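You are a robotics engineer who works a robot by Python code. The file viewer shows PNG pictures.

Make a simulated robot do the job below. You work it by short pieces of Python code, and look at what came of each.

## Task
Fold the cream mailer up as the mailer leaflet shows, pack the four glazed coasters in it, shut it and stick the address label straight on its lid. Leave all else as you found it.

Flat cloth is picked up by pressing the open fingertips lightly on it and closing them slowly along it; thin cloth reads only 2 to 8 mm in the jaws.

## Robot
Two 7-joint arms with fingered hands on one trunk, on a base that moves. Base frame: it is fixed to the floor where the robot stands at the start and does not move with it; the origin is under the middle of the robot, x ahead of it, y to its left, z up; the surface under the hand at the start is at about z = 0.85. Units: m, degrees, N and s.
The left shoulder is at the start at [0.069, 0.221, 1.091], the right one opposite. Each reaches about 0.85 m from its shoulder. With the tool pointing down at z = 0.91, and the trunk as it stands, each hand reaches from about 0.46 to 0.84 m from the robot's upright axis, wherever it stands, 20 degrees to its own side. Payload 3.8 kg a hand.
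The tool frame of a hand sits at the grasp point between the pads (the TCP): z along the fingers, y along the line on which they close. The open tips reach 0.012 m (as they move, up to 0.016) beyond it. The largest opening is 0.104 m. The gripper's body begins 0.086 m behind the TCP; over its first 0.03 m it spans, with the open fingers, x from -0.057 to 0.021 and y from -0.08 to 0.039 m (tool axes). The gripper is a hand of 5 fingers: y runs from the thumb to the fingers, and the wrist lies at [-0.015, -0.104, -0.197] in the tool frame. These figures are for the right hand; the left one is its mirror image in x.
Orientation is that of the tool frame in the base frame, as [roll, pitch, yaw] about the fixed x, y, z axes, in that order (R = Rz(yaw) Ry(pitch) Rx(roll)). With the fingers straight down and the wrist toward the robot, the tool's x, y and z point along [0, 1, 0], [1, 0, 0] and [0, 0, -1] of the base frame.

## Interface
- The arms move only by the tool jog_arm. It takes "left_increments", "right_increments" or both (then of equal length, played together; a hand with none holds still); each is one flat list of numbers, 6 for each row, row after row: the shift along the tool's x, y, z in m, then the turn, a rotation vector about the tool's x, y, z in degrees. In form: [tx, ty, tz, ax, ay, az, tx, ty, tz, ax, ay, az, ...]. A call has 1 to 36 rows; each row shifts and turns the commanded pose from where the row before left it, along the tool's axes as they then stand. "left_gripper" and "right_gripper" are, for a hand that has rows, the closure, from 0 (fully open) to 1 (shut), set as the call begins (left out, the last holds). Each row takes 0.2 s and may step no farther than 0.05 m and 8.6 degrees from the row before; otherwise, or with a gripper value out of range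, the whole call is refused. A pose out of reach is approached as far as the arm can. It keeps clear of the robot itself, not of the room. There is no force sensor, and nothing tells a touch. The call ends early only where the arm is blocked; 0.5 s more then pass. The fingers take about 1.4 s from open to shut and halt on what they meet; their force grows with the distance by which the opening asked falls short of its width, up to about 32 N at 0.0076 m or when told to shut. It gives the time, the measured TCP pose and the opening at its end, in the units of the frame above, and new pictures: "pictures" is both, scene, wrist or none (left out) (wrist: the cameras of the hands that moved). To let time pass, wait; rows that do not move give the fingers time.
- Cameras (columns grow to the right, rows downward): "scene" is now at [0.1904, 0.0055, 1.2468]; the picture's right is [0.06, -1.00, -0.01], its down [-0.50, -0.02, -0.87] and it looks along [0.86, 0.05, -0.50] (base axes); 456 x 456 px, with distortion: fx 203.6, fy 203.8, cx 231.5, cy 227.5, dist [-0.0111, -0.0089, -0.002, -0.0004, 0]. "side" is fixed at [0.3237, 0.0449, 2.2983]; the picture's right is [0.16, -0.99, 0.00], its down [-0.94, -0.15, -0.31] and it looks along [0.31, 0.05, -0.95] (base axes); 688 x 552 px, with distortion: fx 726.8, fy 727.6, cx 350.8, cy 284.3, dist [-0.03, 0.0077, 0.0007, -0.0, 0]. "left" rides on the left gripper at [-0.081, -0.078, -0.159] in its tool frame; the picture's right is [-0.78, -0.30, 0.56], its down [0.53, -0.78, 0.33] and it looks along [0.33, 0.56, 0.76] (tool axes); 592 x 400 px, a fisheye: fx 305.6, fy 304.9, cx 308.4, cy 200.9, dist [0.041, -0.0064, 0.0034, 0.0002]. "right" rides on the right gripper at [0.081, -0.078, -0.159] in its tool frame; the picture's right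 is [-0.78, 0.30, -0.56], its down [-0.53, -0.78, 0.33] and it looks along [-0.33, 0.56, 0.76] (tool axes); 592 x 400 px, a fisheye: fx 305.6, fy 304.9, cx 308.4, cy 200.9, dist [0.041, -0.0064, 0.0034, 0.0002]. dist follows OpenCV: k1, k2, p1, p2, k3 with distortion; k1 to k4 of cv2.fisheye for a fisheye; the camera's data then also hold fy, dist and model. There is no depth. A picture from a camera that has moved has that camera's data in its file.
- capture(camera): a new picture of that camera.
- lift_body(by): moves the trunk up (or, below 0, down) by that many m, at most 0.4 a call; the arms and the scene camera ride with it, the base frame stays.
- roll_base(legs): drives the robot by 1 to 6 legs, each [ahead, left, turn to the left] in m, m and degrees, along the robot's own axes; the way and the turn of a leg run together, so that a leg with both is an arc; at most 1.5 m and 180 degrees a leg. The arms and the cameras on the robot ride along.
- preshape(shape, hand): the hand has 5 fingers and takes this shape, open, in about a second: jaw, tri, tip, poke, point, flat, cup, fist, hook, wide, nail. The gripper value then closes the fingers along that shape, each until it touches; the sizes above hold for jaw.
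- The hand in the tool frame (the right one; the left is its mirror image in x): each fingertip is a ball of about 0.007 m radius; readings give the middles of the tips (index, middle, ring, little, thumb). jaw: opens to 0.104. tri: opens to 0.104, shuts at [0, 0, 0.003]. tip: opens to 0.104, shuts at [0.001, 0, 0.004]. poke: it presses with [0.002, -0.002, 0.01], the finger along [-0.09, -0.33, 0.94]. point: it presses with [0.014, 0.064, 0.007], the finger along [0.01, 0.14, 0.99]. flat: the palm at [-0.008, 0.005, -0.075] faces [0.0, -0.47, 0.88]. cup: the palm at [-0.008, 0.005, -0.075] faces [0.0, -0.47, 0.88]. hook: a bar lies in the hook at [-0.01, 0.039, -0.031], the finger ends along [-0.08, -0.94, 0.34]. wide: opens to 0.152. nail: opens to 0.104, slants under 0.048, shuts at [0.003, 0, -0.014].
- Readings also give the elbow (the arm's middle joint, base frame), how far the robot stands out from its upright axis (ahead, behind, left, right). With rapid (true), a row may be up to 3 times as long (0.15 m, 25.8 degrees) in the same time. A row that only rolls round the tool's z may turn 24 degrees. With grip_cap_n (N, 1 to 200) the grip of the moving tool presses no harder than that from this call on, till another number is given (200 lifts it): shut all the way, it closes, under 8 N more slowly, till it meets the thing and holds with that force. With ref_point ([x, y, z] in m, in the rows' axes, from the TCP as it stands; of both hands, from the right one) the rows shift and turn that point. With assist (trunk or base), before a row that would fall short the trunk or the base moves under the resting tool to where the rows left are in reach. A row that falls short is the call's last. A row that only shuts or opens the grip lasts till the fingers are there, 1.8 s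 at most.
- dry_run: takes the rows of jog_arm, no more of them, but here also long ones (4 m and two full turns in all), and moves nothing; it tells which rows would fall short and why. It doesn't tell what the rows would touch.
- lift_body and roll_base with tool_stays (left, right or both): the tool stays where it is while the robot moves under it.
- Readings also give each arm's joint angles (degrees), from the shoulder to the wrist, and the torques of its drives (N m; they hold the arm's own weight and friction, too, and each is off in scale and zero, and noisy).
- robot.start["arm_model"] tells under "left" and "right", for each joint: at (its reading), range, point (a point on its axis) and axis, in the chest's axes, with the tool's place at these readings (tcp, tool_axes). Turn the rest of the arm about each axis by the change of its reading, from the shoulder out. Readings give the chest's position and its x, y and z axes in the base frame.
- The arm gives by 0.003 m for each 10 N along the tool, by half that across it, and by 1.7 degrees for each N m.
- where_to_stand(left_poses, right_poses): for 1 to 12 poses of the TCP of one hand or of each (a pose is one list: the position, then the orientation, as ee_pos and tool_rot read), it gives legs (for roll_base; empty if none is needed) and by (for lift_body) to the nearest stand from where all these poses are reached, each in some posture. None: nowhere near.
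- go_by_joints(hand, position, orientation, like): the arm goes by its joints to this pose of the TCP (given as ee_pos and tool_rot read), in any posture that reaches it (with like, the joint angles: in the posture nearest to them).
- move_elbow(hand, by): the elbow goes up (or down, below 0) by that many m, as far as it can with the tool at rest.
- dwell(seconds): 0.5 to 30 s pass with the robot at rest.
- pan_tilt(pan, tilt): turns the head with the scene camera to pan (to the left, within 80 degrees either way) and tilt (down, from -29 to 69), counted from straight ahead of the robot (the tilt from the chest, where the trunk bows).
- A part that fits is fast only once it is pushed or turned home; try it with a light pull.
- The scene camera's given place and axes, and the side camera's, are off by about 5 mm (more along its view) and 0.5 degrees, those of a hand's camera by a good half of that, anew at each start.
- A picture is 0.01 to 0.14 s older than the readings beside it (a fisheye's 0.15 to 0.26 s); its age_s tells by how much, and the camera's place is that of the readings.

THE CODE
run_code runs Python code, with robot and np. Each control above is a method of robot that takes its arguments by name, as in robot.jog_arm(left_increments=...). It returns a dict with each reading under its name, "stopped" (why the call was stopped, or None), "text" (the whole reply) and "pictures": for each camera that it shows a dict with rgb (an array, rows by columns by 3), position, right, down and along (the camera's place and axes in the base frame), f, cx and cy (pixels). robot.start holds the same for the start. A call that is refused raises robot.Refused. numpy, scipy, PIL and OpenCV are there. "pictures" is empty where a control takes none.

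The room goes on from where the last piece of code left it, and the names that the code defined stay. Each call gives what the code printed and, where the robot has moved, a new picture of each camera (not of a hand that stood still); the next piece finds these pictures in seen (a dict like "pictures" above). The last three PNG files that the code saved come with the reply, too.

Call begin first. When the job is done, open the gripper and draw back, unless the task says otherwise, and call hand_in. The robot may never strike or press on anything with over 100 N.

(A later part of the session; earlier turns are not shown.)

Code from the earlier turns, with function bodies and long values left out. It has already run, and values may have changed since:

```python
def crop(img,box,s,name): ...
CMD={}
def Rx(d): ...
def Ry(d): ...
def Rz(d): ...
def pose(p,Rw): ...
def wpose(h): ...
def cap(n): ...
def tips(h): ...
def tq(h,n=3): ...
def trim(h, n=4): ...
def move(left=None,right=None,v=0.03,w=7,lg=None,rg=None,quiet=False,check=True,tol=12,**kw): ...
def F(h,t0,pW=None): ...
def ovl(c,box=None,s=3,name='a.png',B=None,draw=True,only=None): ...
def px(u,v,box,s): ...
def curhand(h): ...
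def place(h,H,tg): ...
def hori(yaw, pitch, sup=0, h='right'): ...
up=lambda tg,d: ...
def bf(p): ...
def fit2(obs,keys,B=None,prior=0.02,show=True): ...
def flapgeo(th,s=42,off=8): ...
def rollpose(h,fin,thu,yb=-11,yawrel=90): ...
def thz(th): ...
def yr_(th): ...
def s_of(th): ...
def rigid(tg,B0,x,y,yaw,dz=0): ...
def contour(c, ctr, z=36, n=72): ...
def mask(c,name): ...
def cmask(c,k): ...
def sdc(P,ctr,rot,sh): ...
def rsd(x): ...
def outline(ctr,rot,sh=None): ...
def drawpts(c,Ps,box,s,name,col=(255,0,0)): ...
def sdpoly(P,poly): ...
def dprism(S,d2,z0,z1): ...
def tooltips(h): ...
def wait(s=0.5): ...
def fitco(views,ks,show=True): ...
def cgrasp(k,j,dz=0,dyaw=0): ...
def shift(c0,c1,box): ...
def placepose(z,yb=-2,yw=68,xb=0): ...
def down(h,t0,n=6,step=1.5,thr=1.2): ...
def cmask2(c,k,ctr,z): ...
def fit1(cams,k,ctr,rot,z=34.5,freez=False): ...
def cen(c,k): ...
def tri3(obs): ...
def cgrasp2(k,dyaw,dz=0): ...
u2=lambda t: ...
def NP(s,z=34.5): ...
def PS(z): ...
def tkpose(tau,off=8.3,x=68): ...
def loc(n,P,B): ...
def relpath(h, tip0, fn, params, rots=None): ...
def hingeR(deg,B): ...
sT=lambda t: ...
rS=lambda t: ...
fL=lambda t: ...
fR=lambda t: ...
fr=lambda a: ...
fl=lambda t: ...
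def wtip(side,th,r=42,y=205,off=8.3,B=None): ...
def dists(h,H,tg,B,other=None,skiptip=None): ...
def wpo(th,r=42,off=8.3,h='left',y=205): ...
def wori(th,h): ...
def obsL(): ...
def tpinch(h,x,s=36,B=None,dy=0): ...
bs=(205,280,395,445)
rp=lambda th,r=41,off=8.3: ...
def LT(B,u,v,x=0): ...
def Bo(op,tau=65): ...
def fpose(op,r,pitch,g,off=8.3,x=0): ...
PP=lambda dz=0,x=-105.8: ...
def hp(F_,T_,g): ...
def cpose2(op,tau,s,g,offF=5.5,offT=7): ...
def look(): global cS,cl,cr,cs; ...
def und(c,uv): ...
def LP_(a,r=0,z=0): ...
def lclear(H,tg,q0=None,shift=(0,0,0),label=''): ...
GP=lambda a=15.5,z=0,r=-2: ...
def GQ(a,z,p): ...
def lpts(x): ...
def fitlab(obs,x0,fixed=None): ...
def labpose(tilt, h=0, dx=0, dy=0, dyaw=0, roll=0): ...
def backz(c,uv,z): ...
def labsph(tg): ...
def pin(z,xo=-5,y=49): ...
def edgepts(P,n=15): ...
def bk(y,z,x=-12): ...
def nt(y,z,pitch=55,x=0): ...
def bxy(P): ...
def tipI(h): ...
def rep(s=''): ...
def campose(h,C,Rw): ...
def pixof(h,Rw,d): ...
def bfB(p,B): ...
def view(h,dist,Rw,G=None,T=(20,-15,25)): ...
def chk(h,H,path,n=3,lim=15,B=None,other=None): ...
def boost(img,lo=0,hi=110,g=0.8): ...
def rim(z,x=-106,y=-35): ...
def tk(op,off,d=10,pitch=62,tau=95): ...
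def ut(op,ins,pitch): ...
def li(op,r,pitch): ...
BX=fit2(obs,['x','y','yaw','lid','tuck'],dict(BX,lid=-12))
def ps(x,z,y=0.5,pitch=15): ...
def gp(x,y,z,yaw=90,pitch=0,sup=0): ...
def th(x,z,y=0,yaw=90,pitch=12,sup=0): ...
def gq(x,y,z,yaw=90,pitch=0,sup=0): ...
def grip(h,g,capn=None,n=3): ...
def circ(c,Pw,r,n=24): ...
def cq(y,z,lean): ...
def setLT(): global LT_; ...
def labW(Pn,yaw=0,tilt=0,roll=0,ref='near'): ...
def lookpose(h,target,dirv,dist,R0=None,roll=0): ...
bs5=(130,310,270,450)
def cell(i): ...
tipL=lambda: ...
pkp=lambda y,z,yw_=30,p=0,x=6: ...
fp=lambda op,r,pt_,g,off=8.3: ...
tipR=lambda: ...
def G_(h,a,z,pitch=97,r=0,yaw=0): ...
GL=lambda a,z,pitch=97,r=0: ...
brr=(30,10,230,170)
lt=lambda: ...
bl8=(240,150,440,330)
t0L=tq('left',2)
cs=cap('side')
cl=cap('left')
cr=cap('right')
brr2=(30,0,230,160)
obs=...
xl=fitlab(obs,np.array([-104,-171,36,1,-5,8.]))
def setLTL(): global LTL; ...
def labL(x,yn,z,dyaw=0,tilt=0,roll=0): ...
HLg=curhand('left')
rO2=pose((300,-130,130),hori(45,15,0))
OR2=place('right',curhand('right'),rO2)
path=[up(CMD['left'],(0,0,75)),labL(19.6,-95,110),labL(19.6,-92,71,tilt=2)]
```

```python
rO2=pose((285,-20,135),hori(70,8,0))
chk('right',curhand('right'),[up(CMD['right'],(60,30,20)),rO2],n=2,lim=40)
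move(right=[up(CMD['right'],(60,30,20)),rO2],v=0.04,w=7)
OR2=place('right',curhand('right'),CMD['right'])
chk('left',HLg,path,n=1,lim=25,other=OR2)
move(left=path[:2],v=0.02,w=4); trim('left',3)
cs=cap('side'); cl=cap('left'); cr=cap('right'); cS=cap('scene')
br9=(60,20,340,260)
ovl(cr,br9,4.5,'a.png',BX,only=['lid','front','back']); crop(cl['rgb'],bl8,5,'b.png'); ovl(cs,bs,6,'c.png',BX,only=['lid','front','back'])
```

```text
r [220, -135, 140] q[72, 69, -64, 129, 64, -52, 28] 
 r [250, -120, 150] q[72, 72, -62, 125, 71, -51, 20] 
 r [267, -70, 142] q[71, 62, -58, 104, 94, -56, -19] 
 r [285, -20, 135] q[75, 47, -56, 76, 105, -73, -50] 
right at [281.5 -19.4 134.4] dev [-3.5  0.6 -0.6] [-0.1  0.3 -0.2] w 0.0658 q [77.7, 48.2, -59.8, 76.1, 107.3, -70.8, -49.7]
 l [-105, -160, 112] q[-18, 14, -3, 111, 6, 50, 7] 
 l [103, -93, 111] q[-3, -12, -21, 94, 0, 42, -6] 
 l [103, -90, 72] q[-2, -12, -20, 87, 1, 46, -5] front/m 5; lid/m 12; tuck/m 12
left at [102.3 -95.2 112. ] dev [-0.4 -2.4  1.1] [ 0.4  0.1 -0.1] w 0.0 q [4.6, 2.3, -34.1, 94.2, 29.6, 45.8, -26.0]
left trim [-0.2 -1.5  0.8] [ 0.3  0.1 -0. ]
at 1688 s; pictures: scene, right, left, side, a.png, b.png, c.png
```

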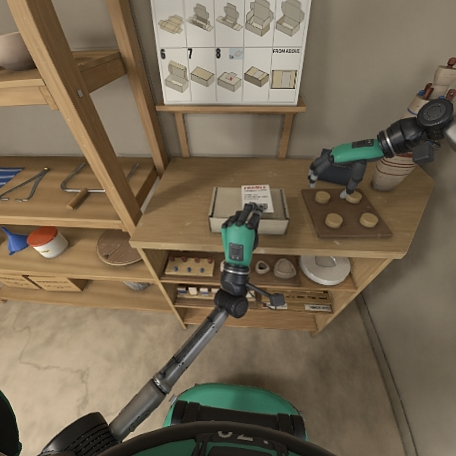

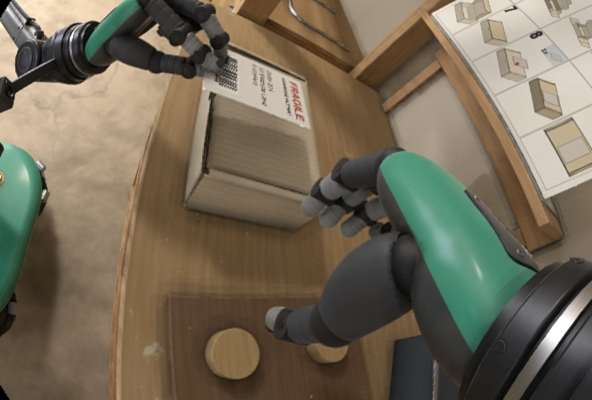

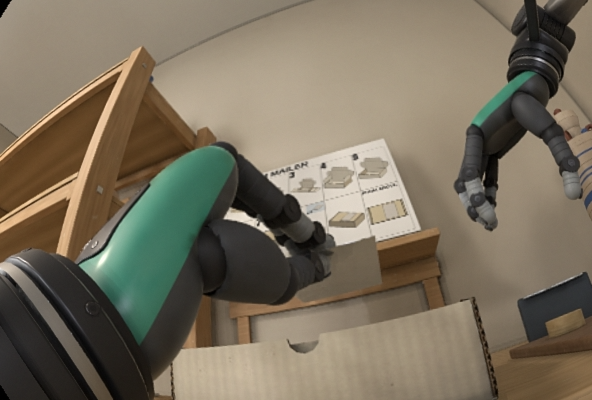

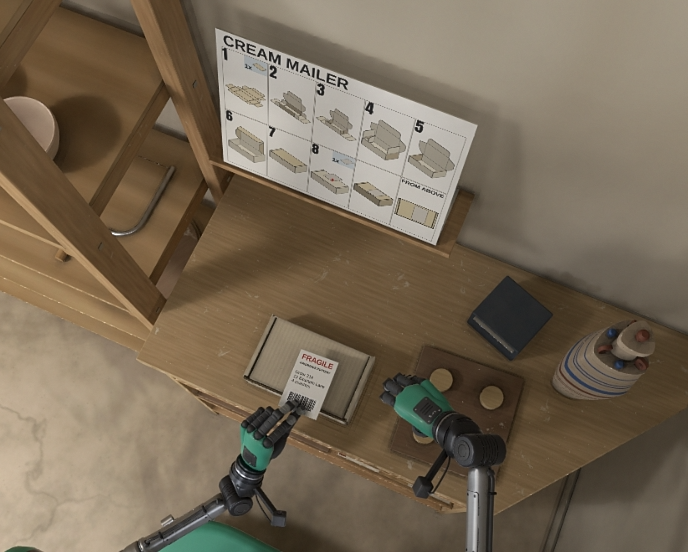

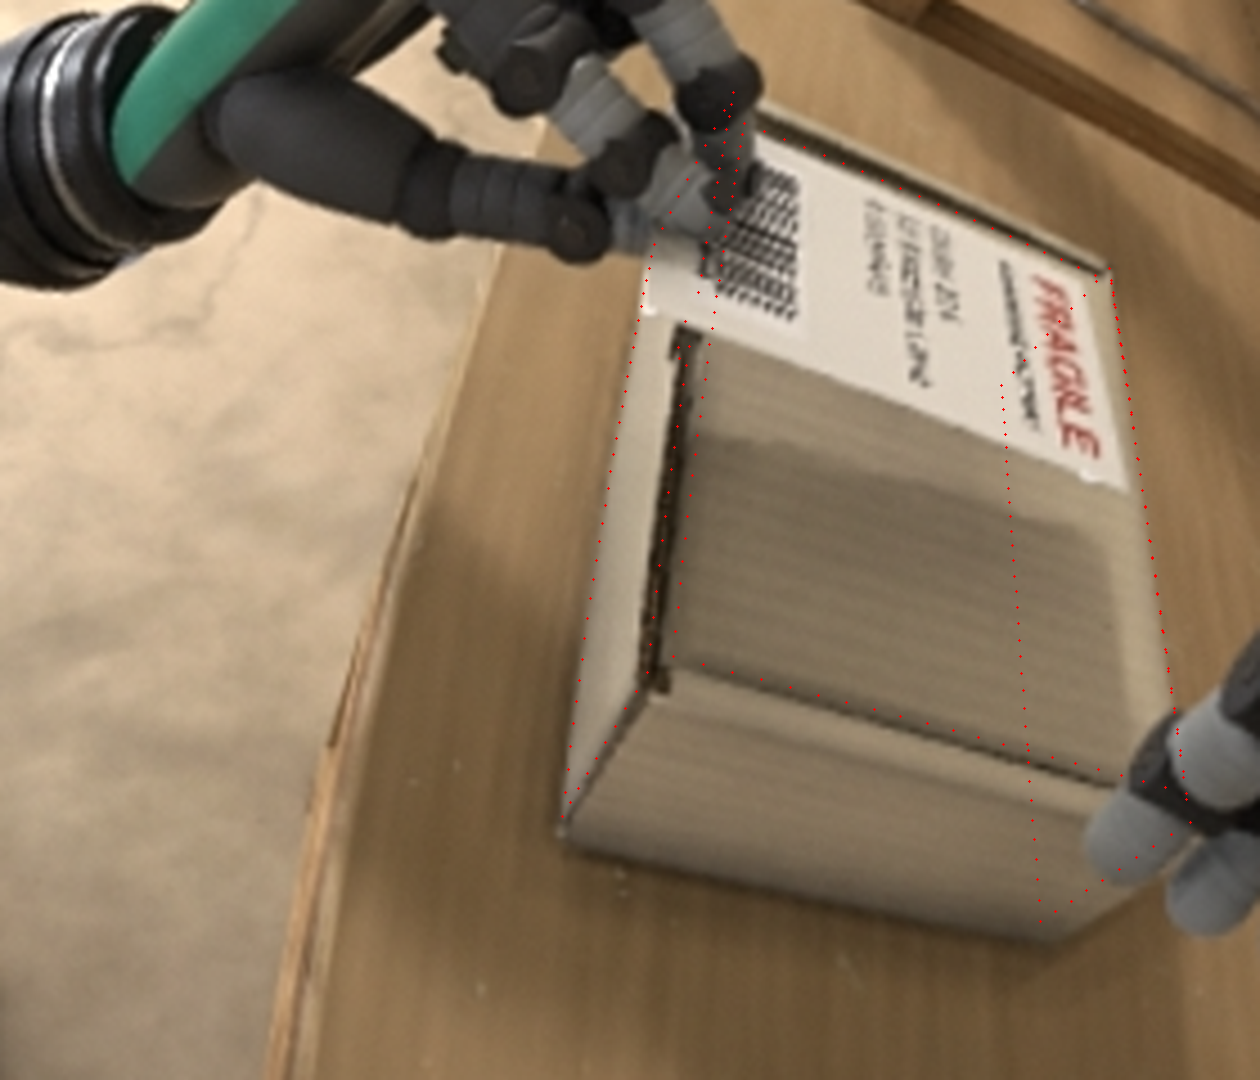

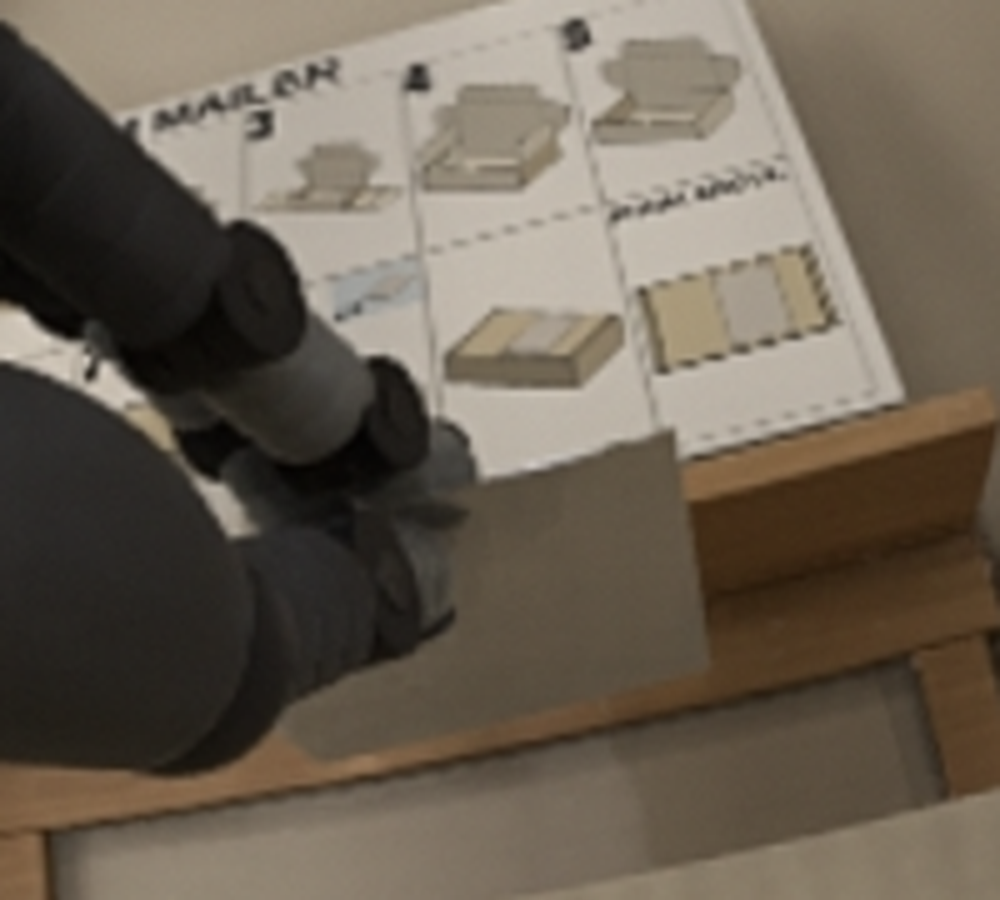

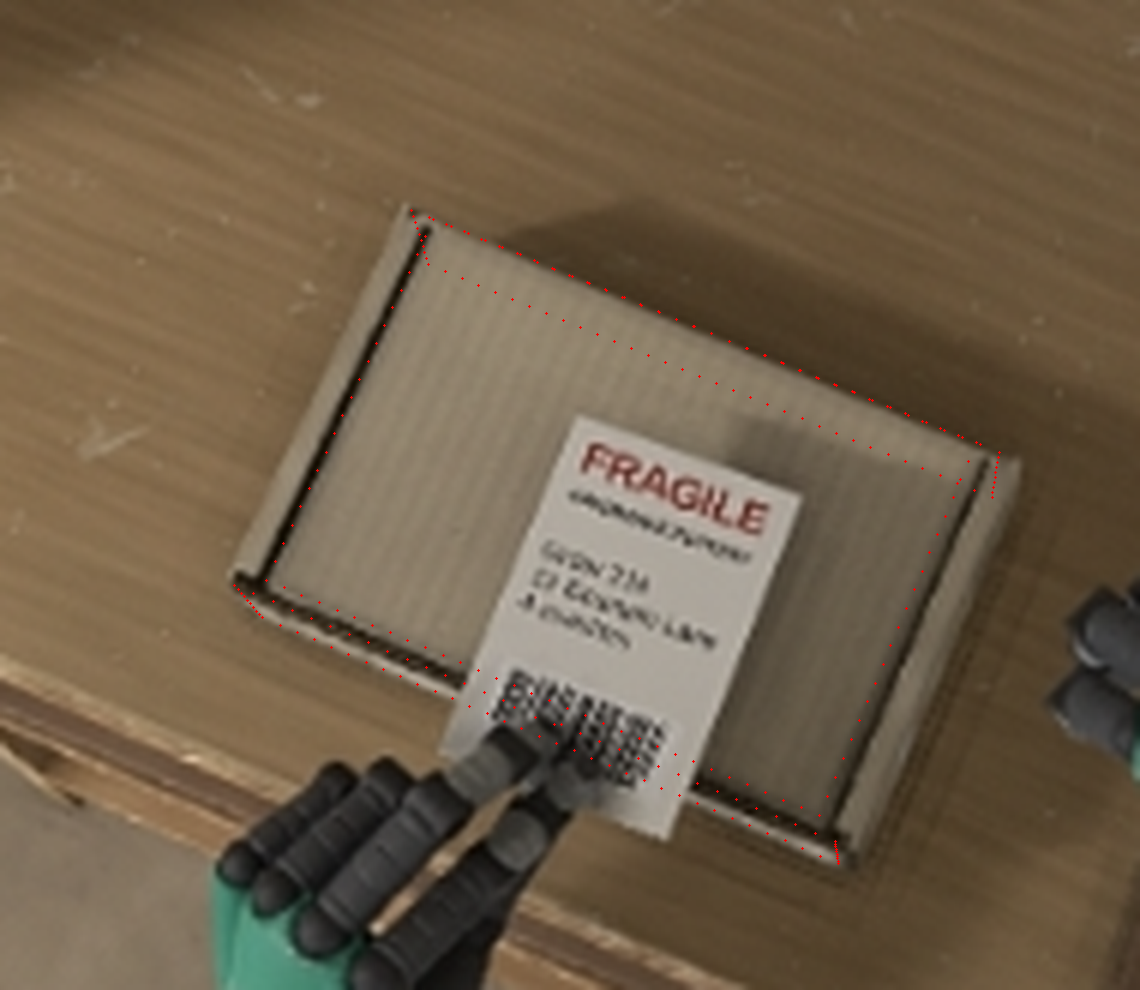

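```python
obs=[(cr,'FR',px(642,312,br9,4.5)),(cr,'BR',px(1129,491,br9,4.5)),(cr,'BL',px(1081,272,br9,4.5)),(cl,'FR',px(672,428,bl8,5)),(cl,'BR',px(708,665,bl8,5)),(cl,'BL',px(317,760,bl8,5)),
(cs,'BL',px(577,415,bs,6)),(cs,'BR',px(803,496,bs,6)),(cs,'FR',px(667,840,bs,6)),(cs,'FL',px(439,752,bs,6))]
xl=fitlab(obs,np.array([103,-100,110,3,0,0.])); setLTL(); print(bxy(xl[:3]))
move(left=labL(19.6,-90,90,tilt=1.5),v=0.008,w=3); t0L=tq('left',2)
move(left=labL(19.6,-90,78,tilt=1.5),v=0.004,w=3); wait(0.5); print(F('left',t0L),[bxy(t) for t in tips('left')[[0,1,4]]])
cs=cap('side'); cl=cap('left'); cr=cap('right'); cS=cap('scene')
br9=(160,50,340,200)
crop(cr['rgb'],br9,6.5,'a.png'); crop(cl['rgb'],bl8,5,'b.png'); crop(cs['rgb'],bs,6,'c.png')
```

```text
x,y,z,yaw,tilt,roll [104.7 -99.  111.2   4.9   1.   -2.1] [[-0.9, -0.6], [0.0, 0.7], [0.3, 1.9], [0.9, -0.1], [-0.9, -0.2], [-0.2, -0.7], [-0.9, -0.9], [-0.7, -0.8], [-0.4, -0.3], [-1.0, -0.0]]
{'FL': [31.3, 5.9, -18.8], 'FR': [-39.5, -5.3, 7.9], 'BR': [1.0, -5.1, 115.5], 'BL': [71.8, 6.1, 88.8]}
tips in label frame [[6.7, 6.8, 3.6], [-9.3, 13.9, 4.2], [-0.0, 9.1, -7.0]]
[ 20.9 -94.1 111.2]
left at [101.  -88.   88.4] dev [-0.   0.5 -0.9] [-0.3  0.   0.2] w 0.0 q [5.9, 4.7, -34.3, 91.4, 29.5, 45.4, -23.1]
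left at [101.7 -89.6  76.4] dev [ 0.6 -1.1 -0.9] [-0.3 -0.1  0.2] w 0.0 q [6.3, 4.6, -34.8, 88.9, 29.0, 47.4, -22.2]
[0.1 0.1 0.1] [array([ 27.2, -82.1,  82.6]), array([ 10.8, -76.9,  81.2]), array([ 20.6, -81.9,  70.9])]
at 1692 s; pictures: scene, left, side, a.png, b.png, c.png
```

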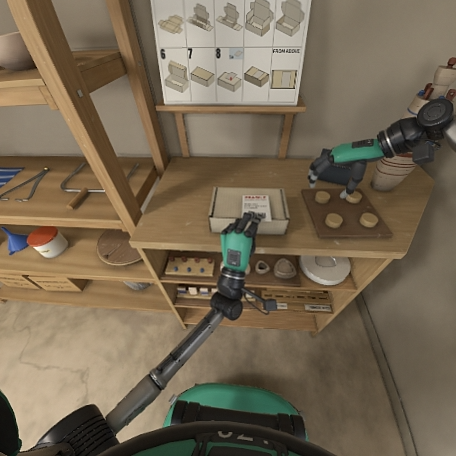

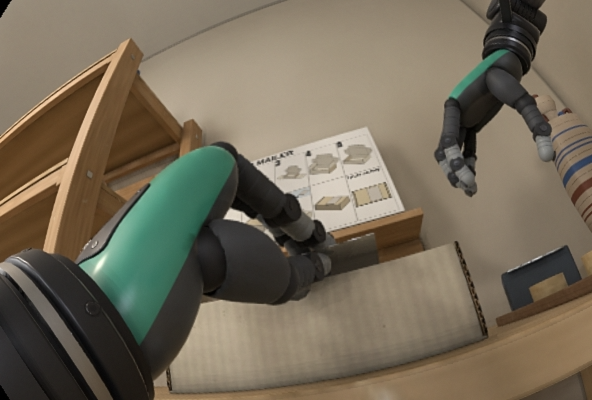

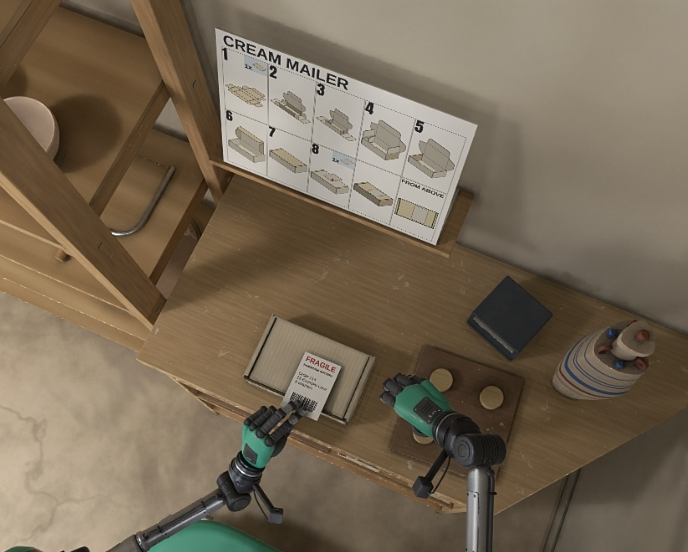

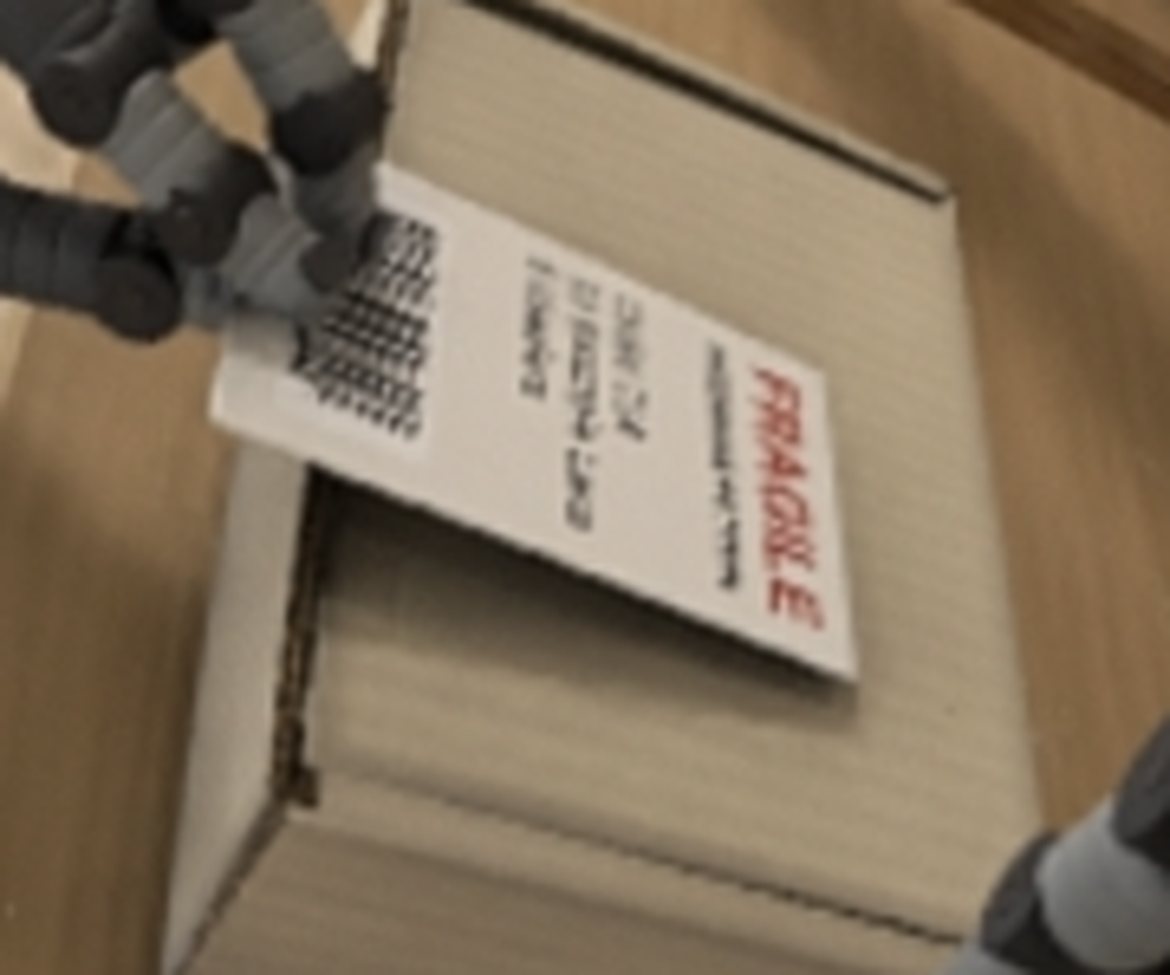

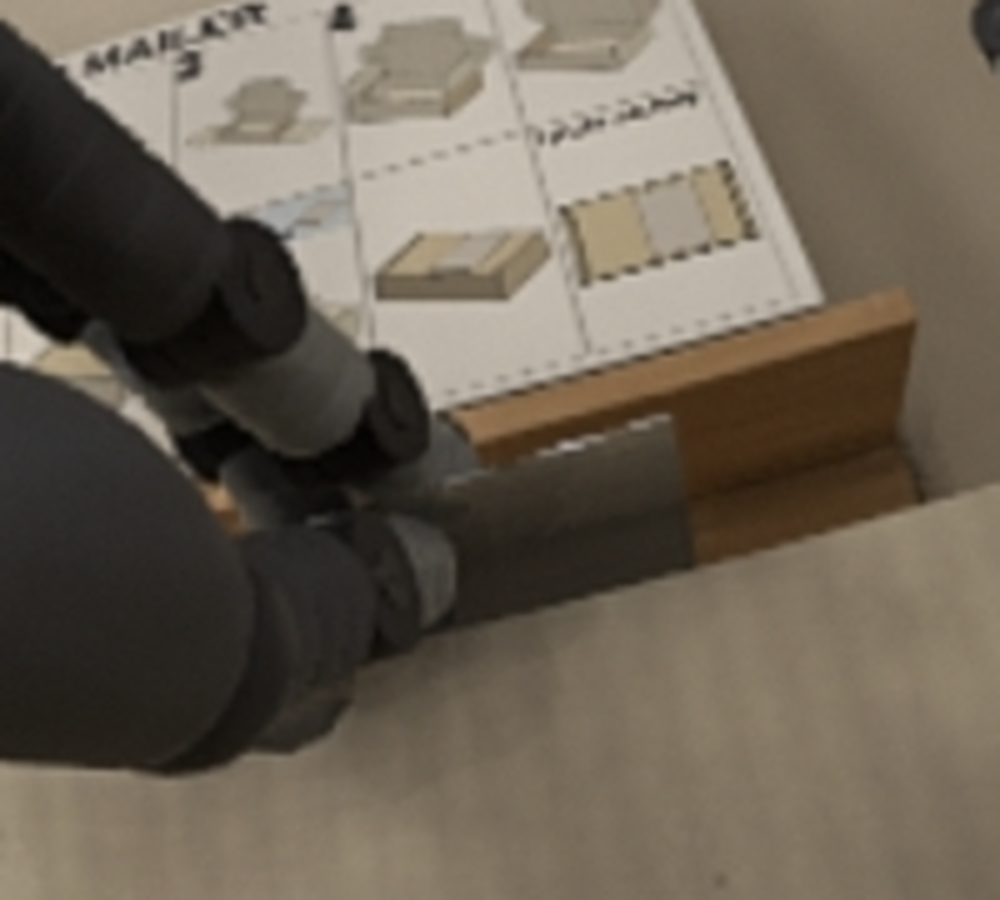

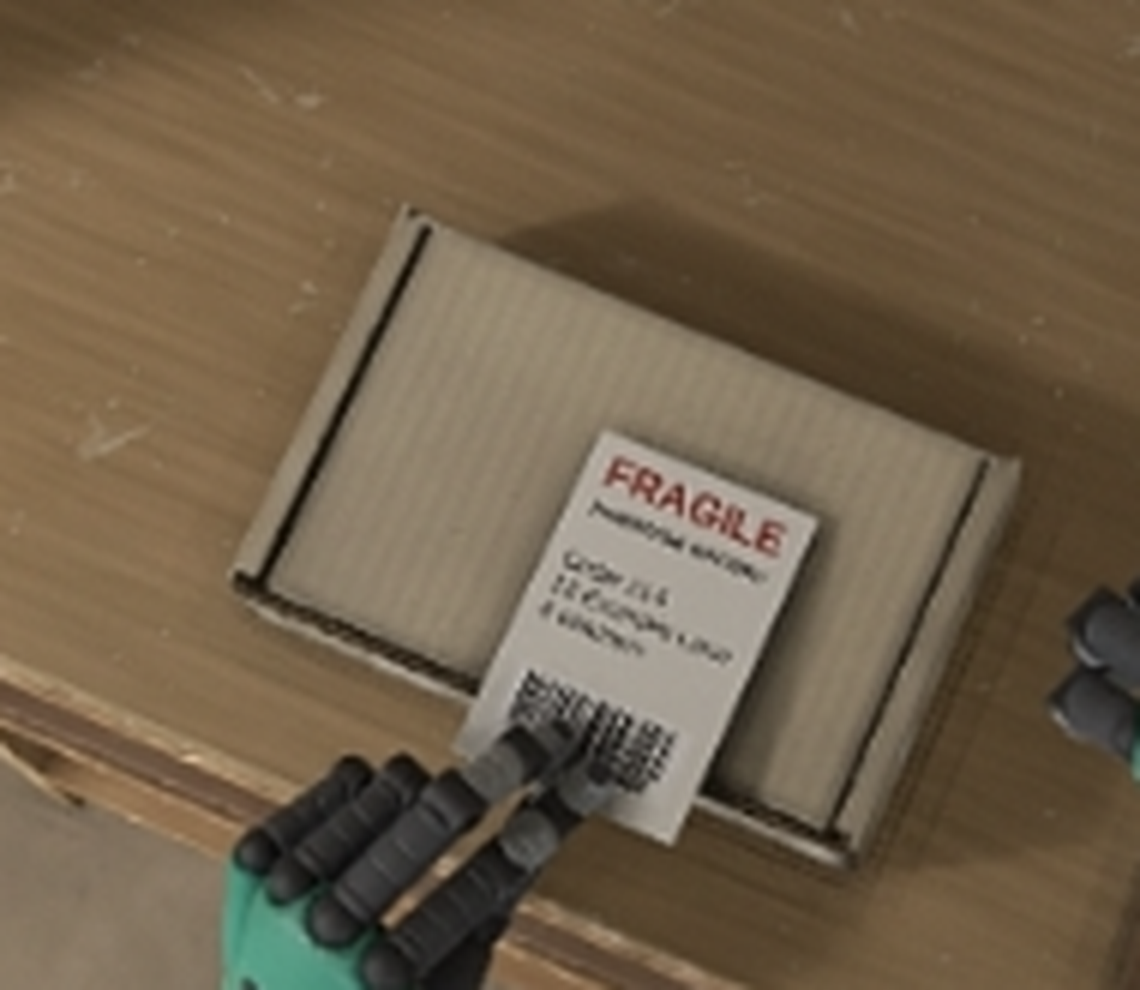

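```python
obs=[(cr,'FR',px(209,419,br9,6.5)),(cr,'BR',px(859,684,br9,6.5)),(cr,'BL',px(823,372,br9,6.5)),(cl,'FR',px(670,414,bl8,5)),
(cs,'BL',px(604,430,bs,6)),(cs,'BR',px(820,516,bs,6)),(cs,'FR',px(672,846,bs,6)),(cs,'FL',px(452,749,bs,6))]
xl=fitlab(obs,np.array([103,-95,78,2.4,1.5,0.])); setLTL(); P,_=lpts(xl); print({k:bxy(P[k]).tolist() for k in P})
move(left=labL(19.6,-89.5,74.5,tilt=4.2),v=0.002,w=1); wait(0.5); print(F('left',t0L),[bxy(t) for t in tips('left')[[0,1,4]]])
cs=cap('side'); cl=cap('left'); cr=cap('right'); cS=cap('scene')
crop(cr['rgb'],br9,6.5,'a.png'); crop(cl['rgb'],bl8,5,'b.png'); crop(cs['rgb'],bs,6,'c.png')
```

```text
x,y,z,yaw,tilt,roll [104.  -94.5  79.2   2.    4.1  -2.3] [[-0.3, -0.7], [-0.2, -0.2], [0.2, 0.5], [0.8, 0.1], [-0.4, -0.7], [-0.2, -0.1], [-0.1, -0.4], [-0.4, -0.1]]
{'FL': [31.5, 6.1, -17.3], 'FR': [-39.9, -2.2, 9.0], 'BR': [0.2, -6.5, 116.7], 'BL': [71.6, 1.8, 90.4]}
tips in label frame [[6.9, 7.4, 3.7], [-9.5, 12.5, 3.3], [-0.2, 8.3, -7.7]]
{'FL': [-17.8, -89.5, 77.7], 'FR': [58.6, -89.8, 80.7], 'BR': [59.5, 24.9, 72.5], 'BL': [-16.9, 25.2, 69.5]}
left at [100.2 -91.1  71.2] dev [-0.6 -1.9 -0.9] [-0.1 -0.2 -0.1] w 0.0 q [5.9, 5.5, -34.7, 89.4, 28.5, 46.5, -22.9]
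[0.4 0.4 0.1] [array([ 25.9, -83.7,  76.7]), array([  9.4, -78.6,  75.9]), array([ 18.8, -83.6,  65.2])]
at 1693 s; pictures: scene, left, side, a.png, b.png, c.png
```

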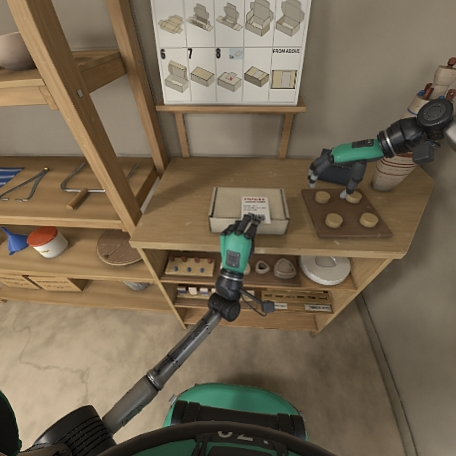

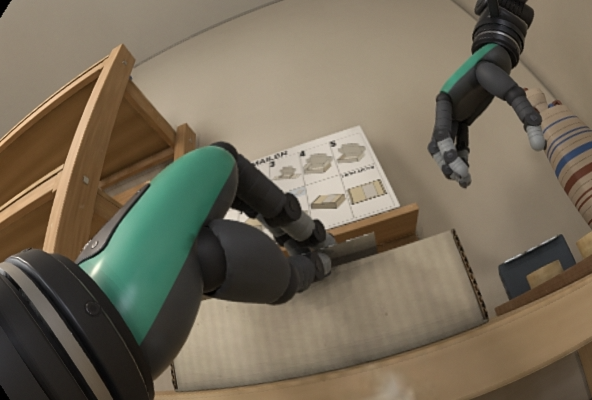

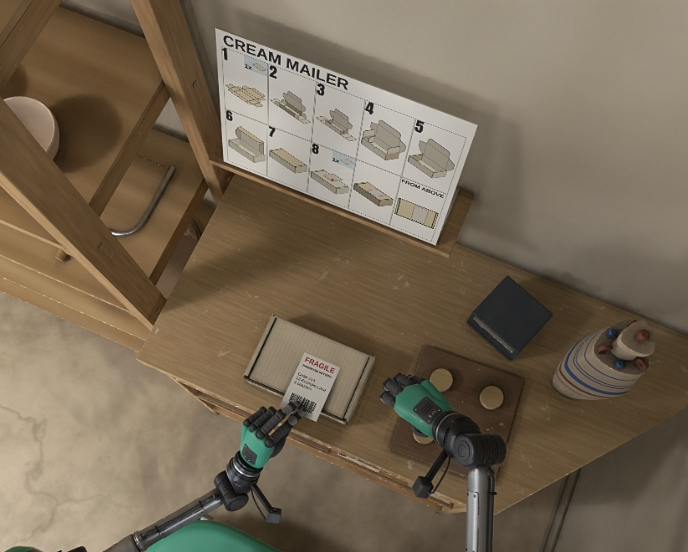

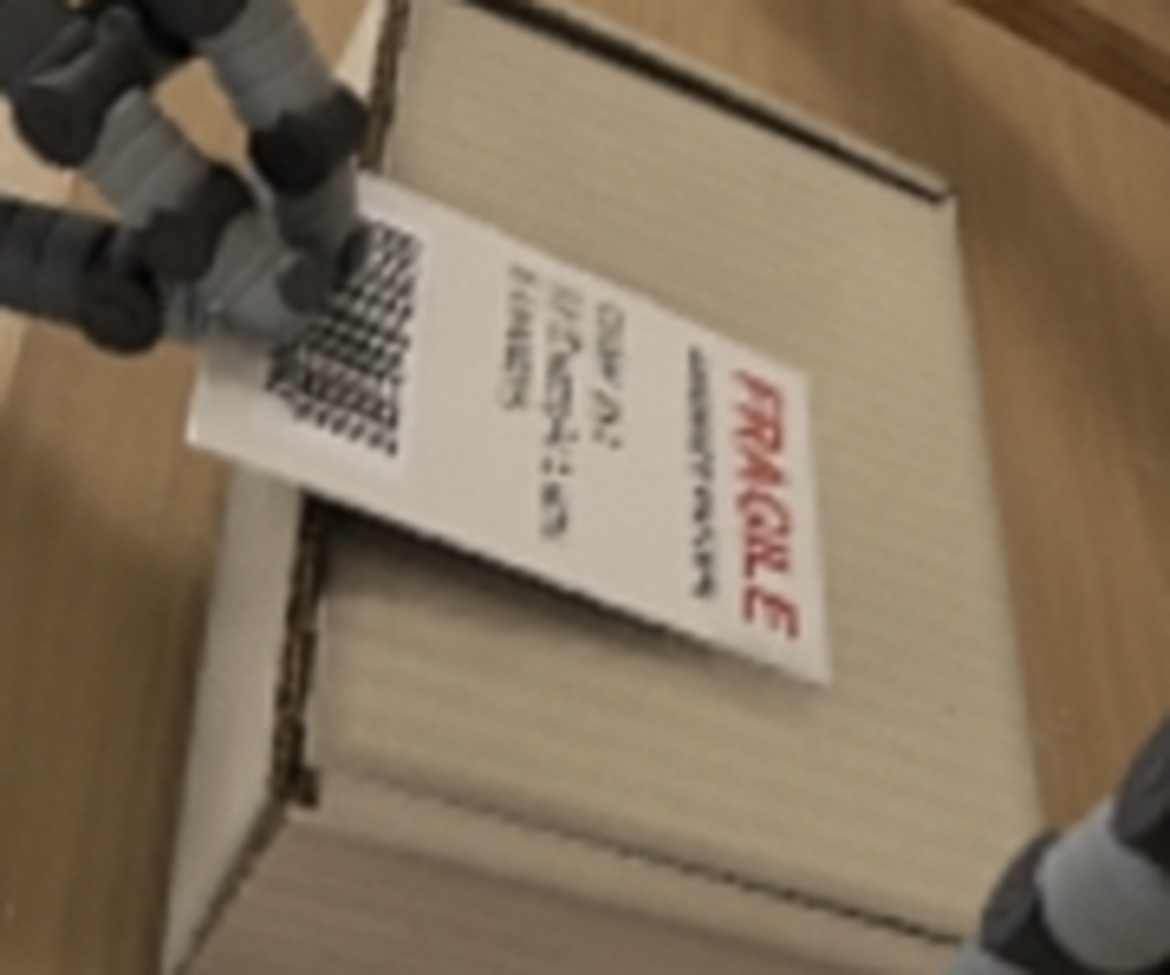

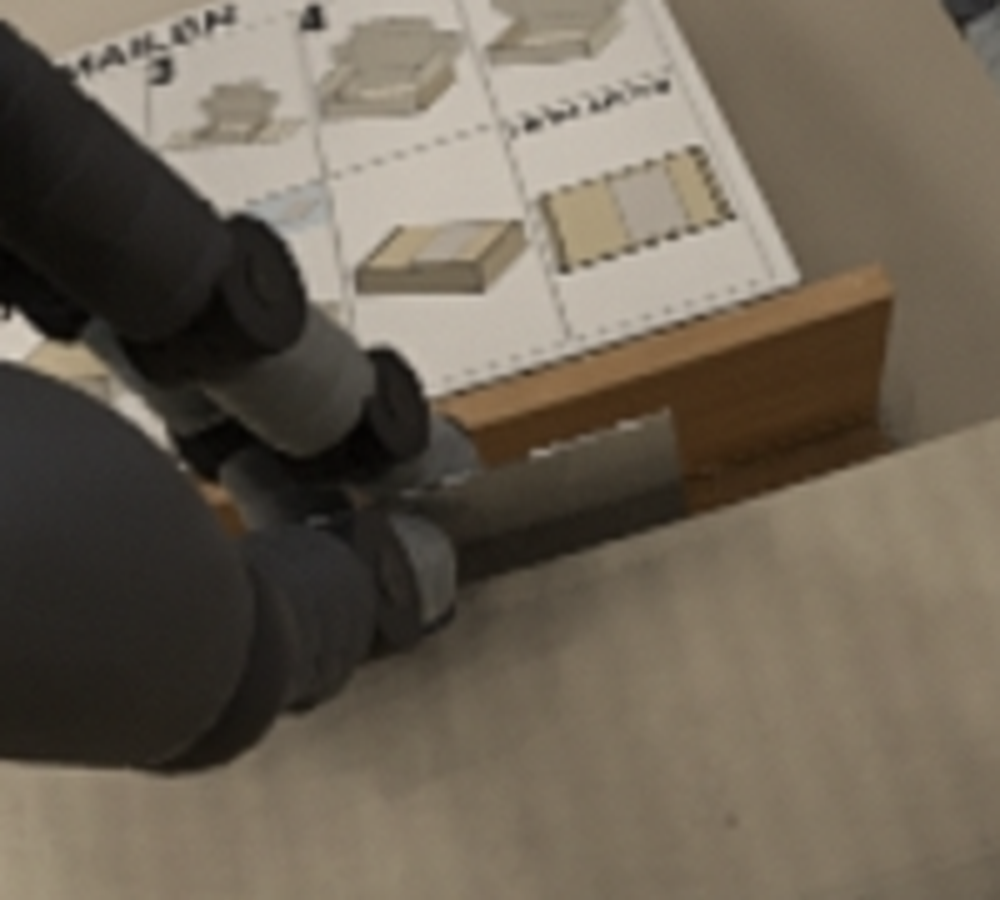

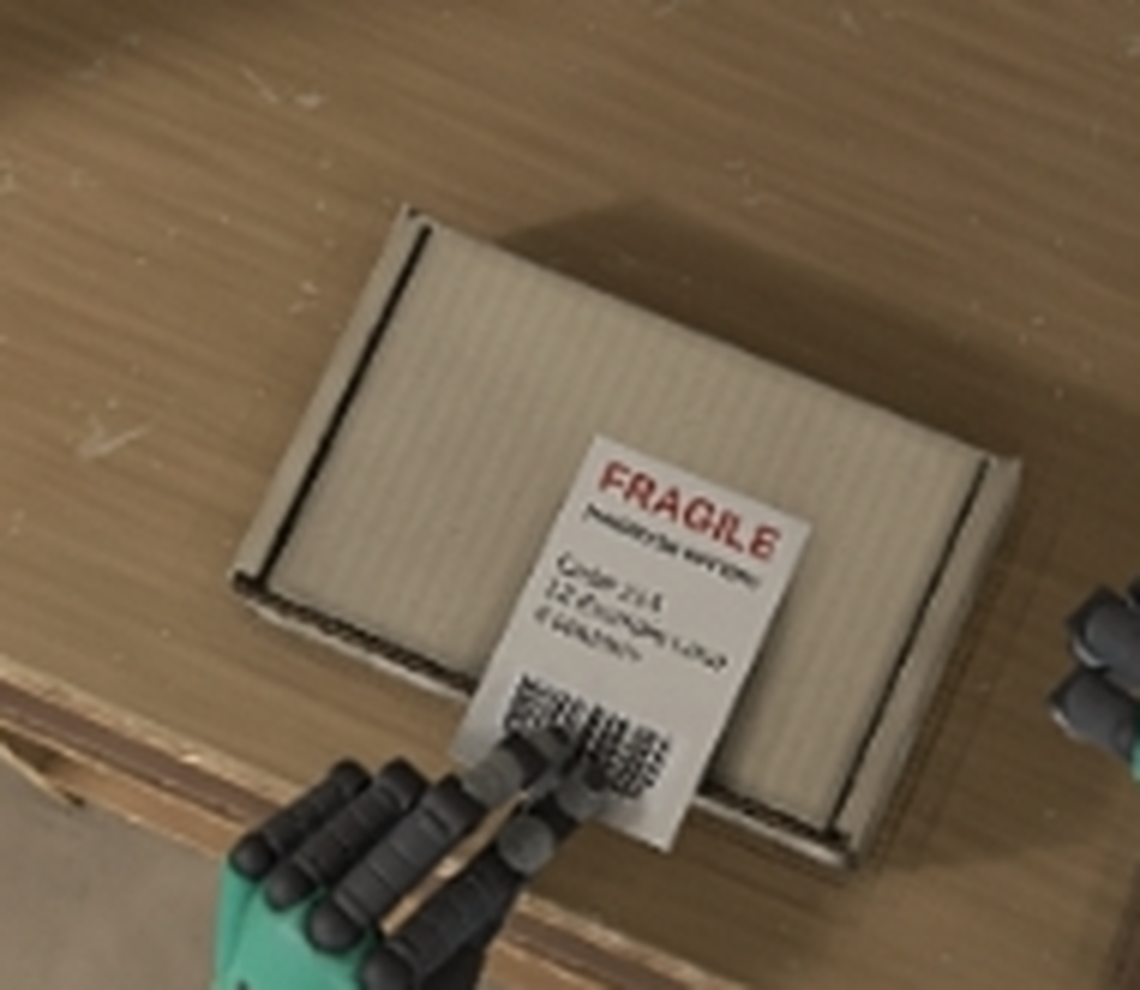

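```python
grip('left',0.94); print([bxy(t) for t in tips('left')[[0,1,4]]])
cr=cap('right'); crop(cr['rgb'],br9,5,'b.png')
grip('left',0.89); print([bxy(t) for t in tips('left')[[0,1,4]]])
cs=cap('side'); cl=cap('left'); cr=cap('right'); cS=cap('scene')
crop(cr['rgb'],br9,6.5,'a.png'); crop(cs['rgb'],bs,6,'c.png')
```

```text
left at [100.2 -91.1  71.1] dev [-0.6 -1.9 -1. ] [-0.1 -0.2 -0.2] w 0.0058 q [5.9, 5.5, -34.7, 89.4, 28.5, 46.5, -22.9]
[[-9.2, 10.9, 3.8], [8.4, 10.6, 4.0], [0.0, -11.3, 3.6]]
[array([ 25.4, -85.3,  83. ]), array([  9.1, -79. ,  80.7]), array([ 19.2, -83.1,  59.9])]
left at [100.2 -91.1  71.1] dev [-0.6 -1.9 -1. ] [-0.1 -0.2 -0.2] w 0.0093 q [5.9, 5.5, -34.7, 89.4, 28.5, 46.5, -22.9]
[[-9.0, 13.2, 4.0], [9.3, 13.4, 3.6], [-0.2, -14.4, 2.5]]
[array([ 25. , -84.9,  85.3]), array([  7.8, -79. ,  83.3]), array([ 19.4, -84.3,  56.8])]
at 1697 s; pictures: scene, left, side, b.png, a.png, c.png
```

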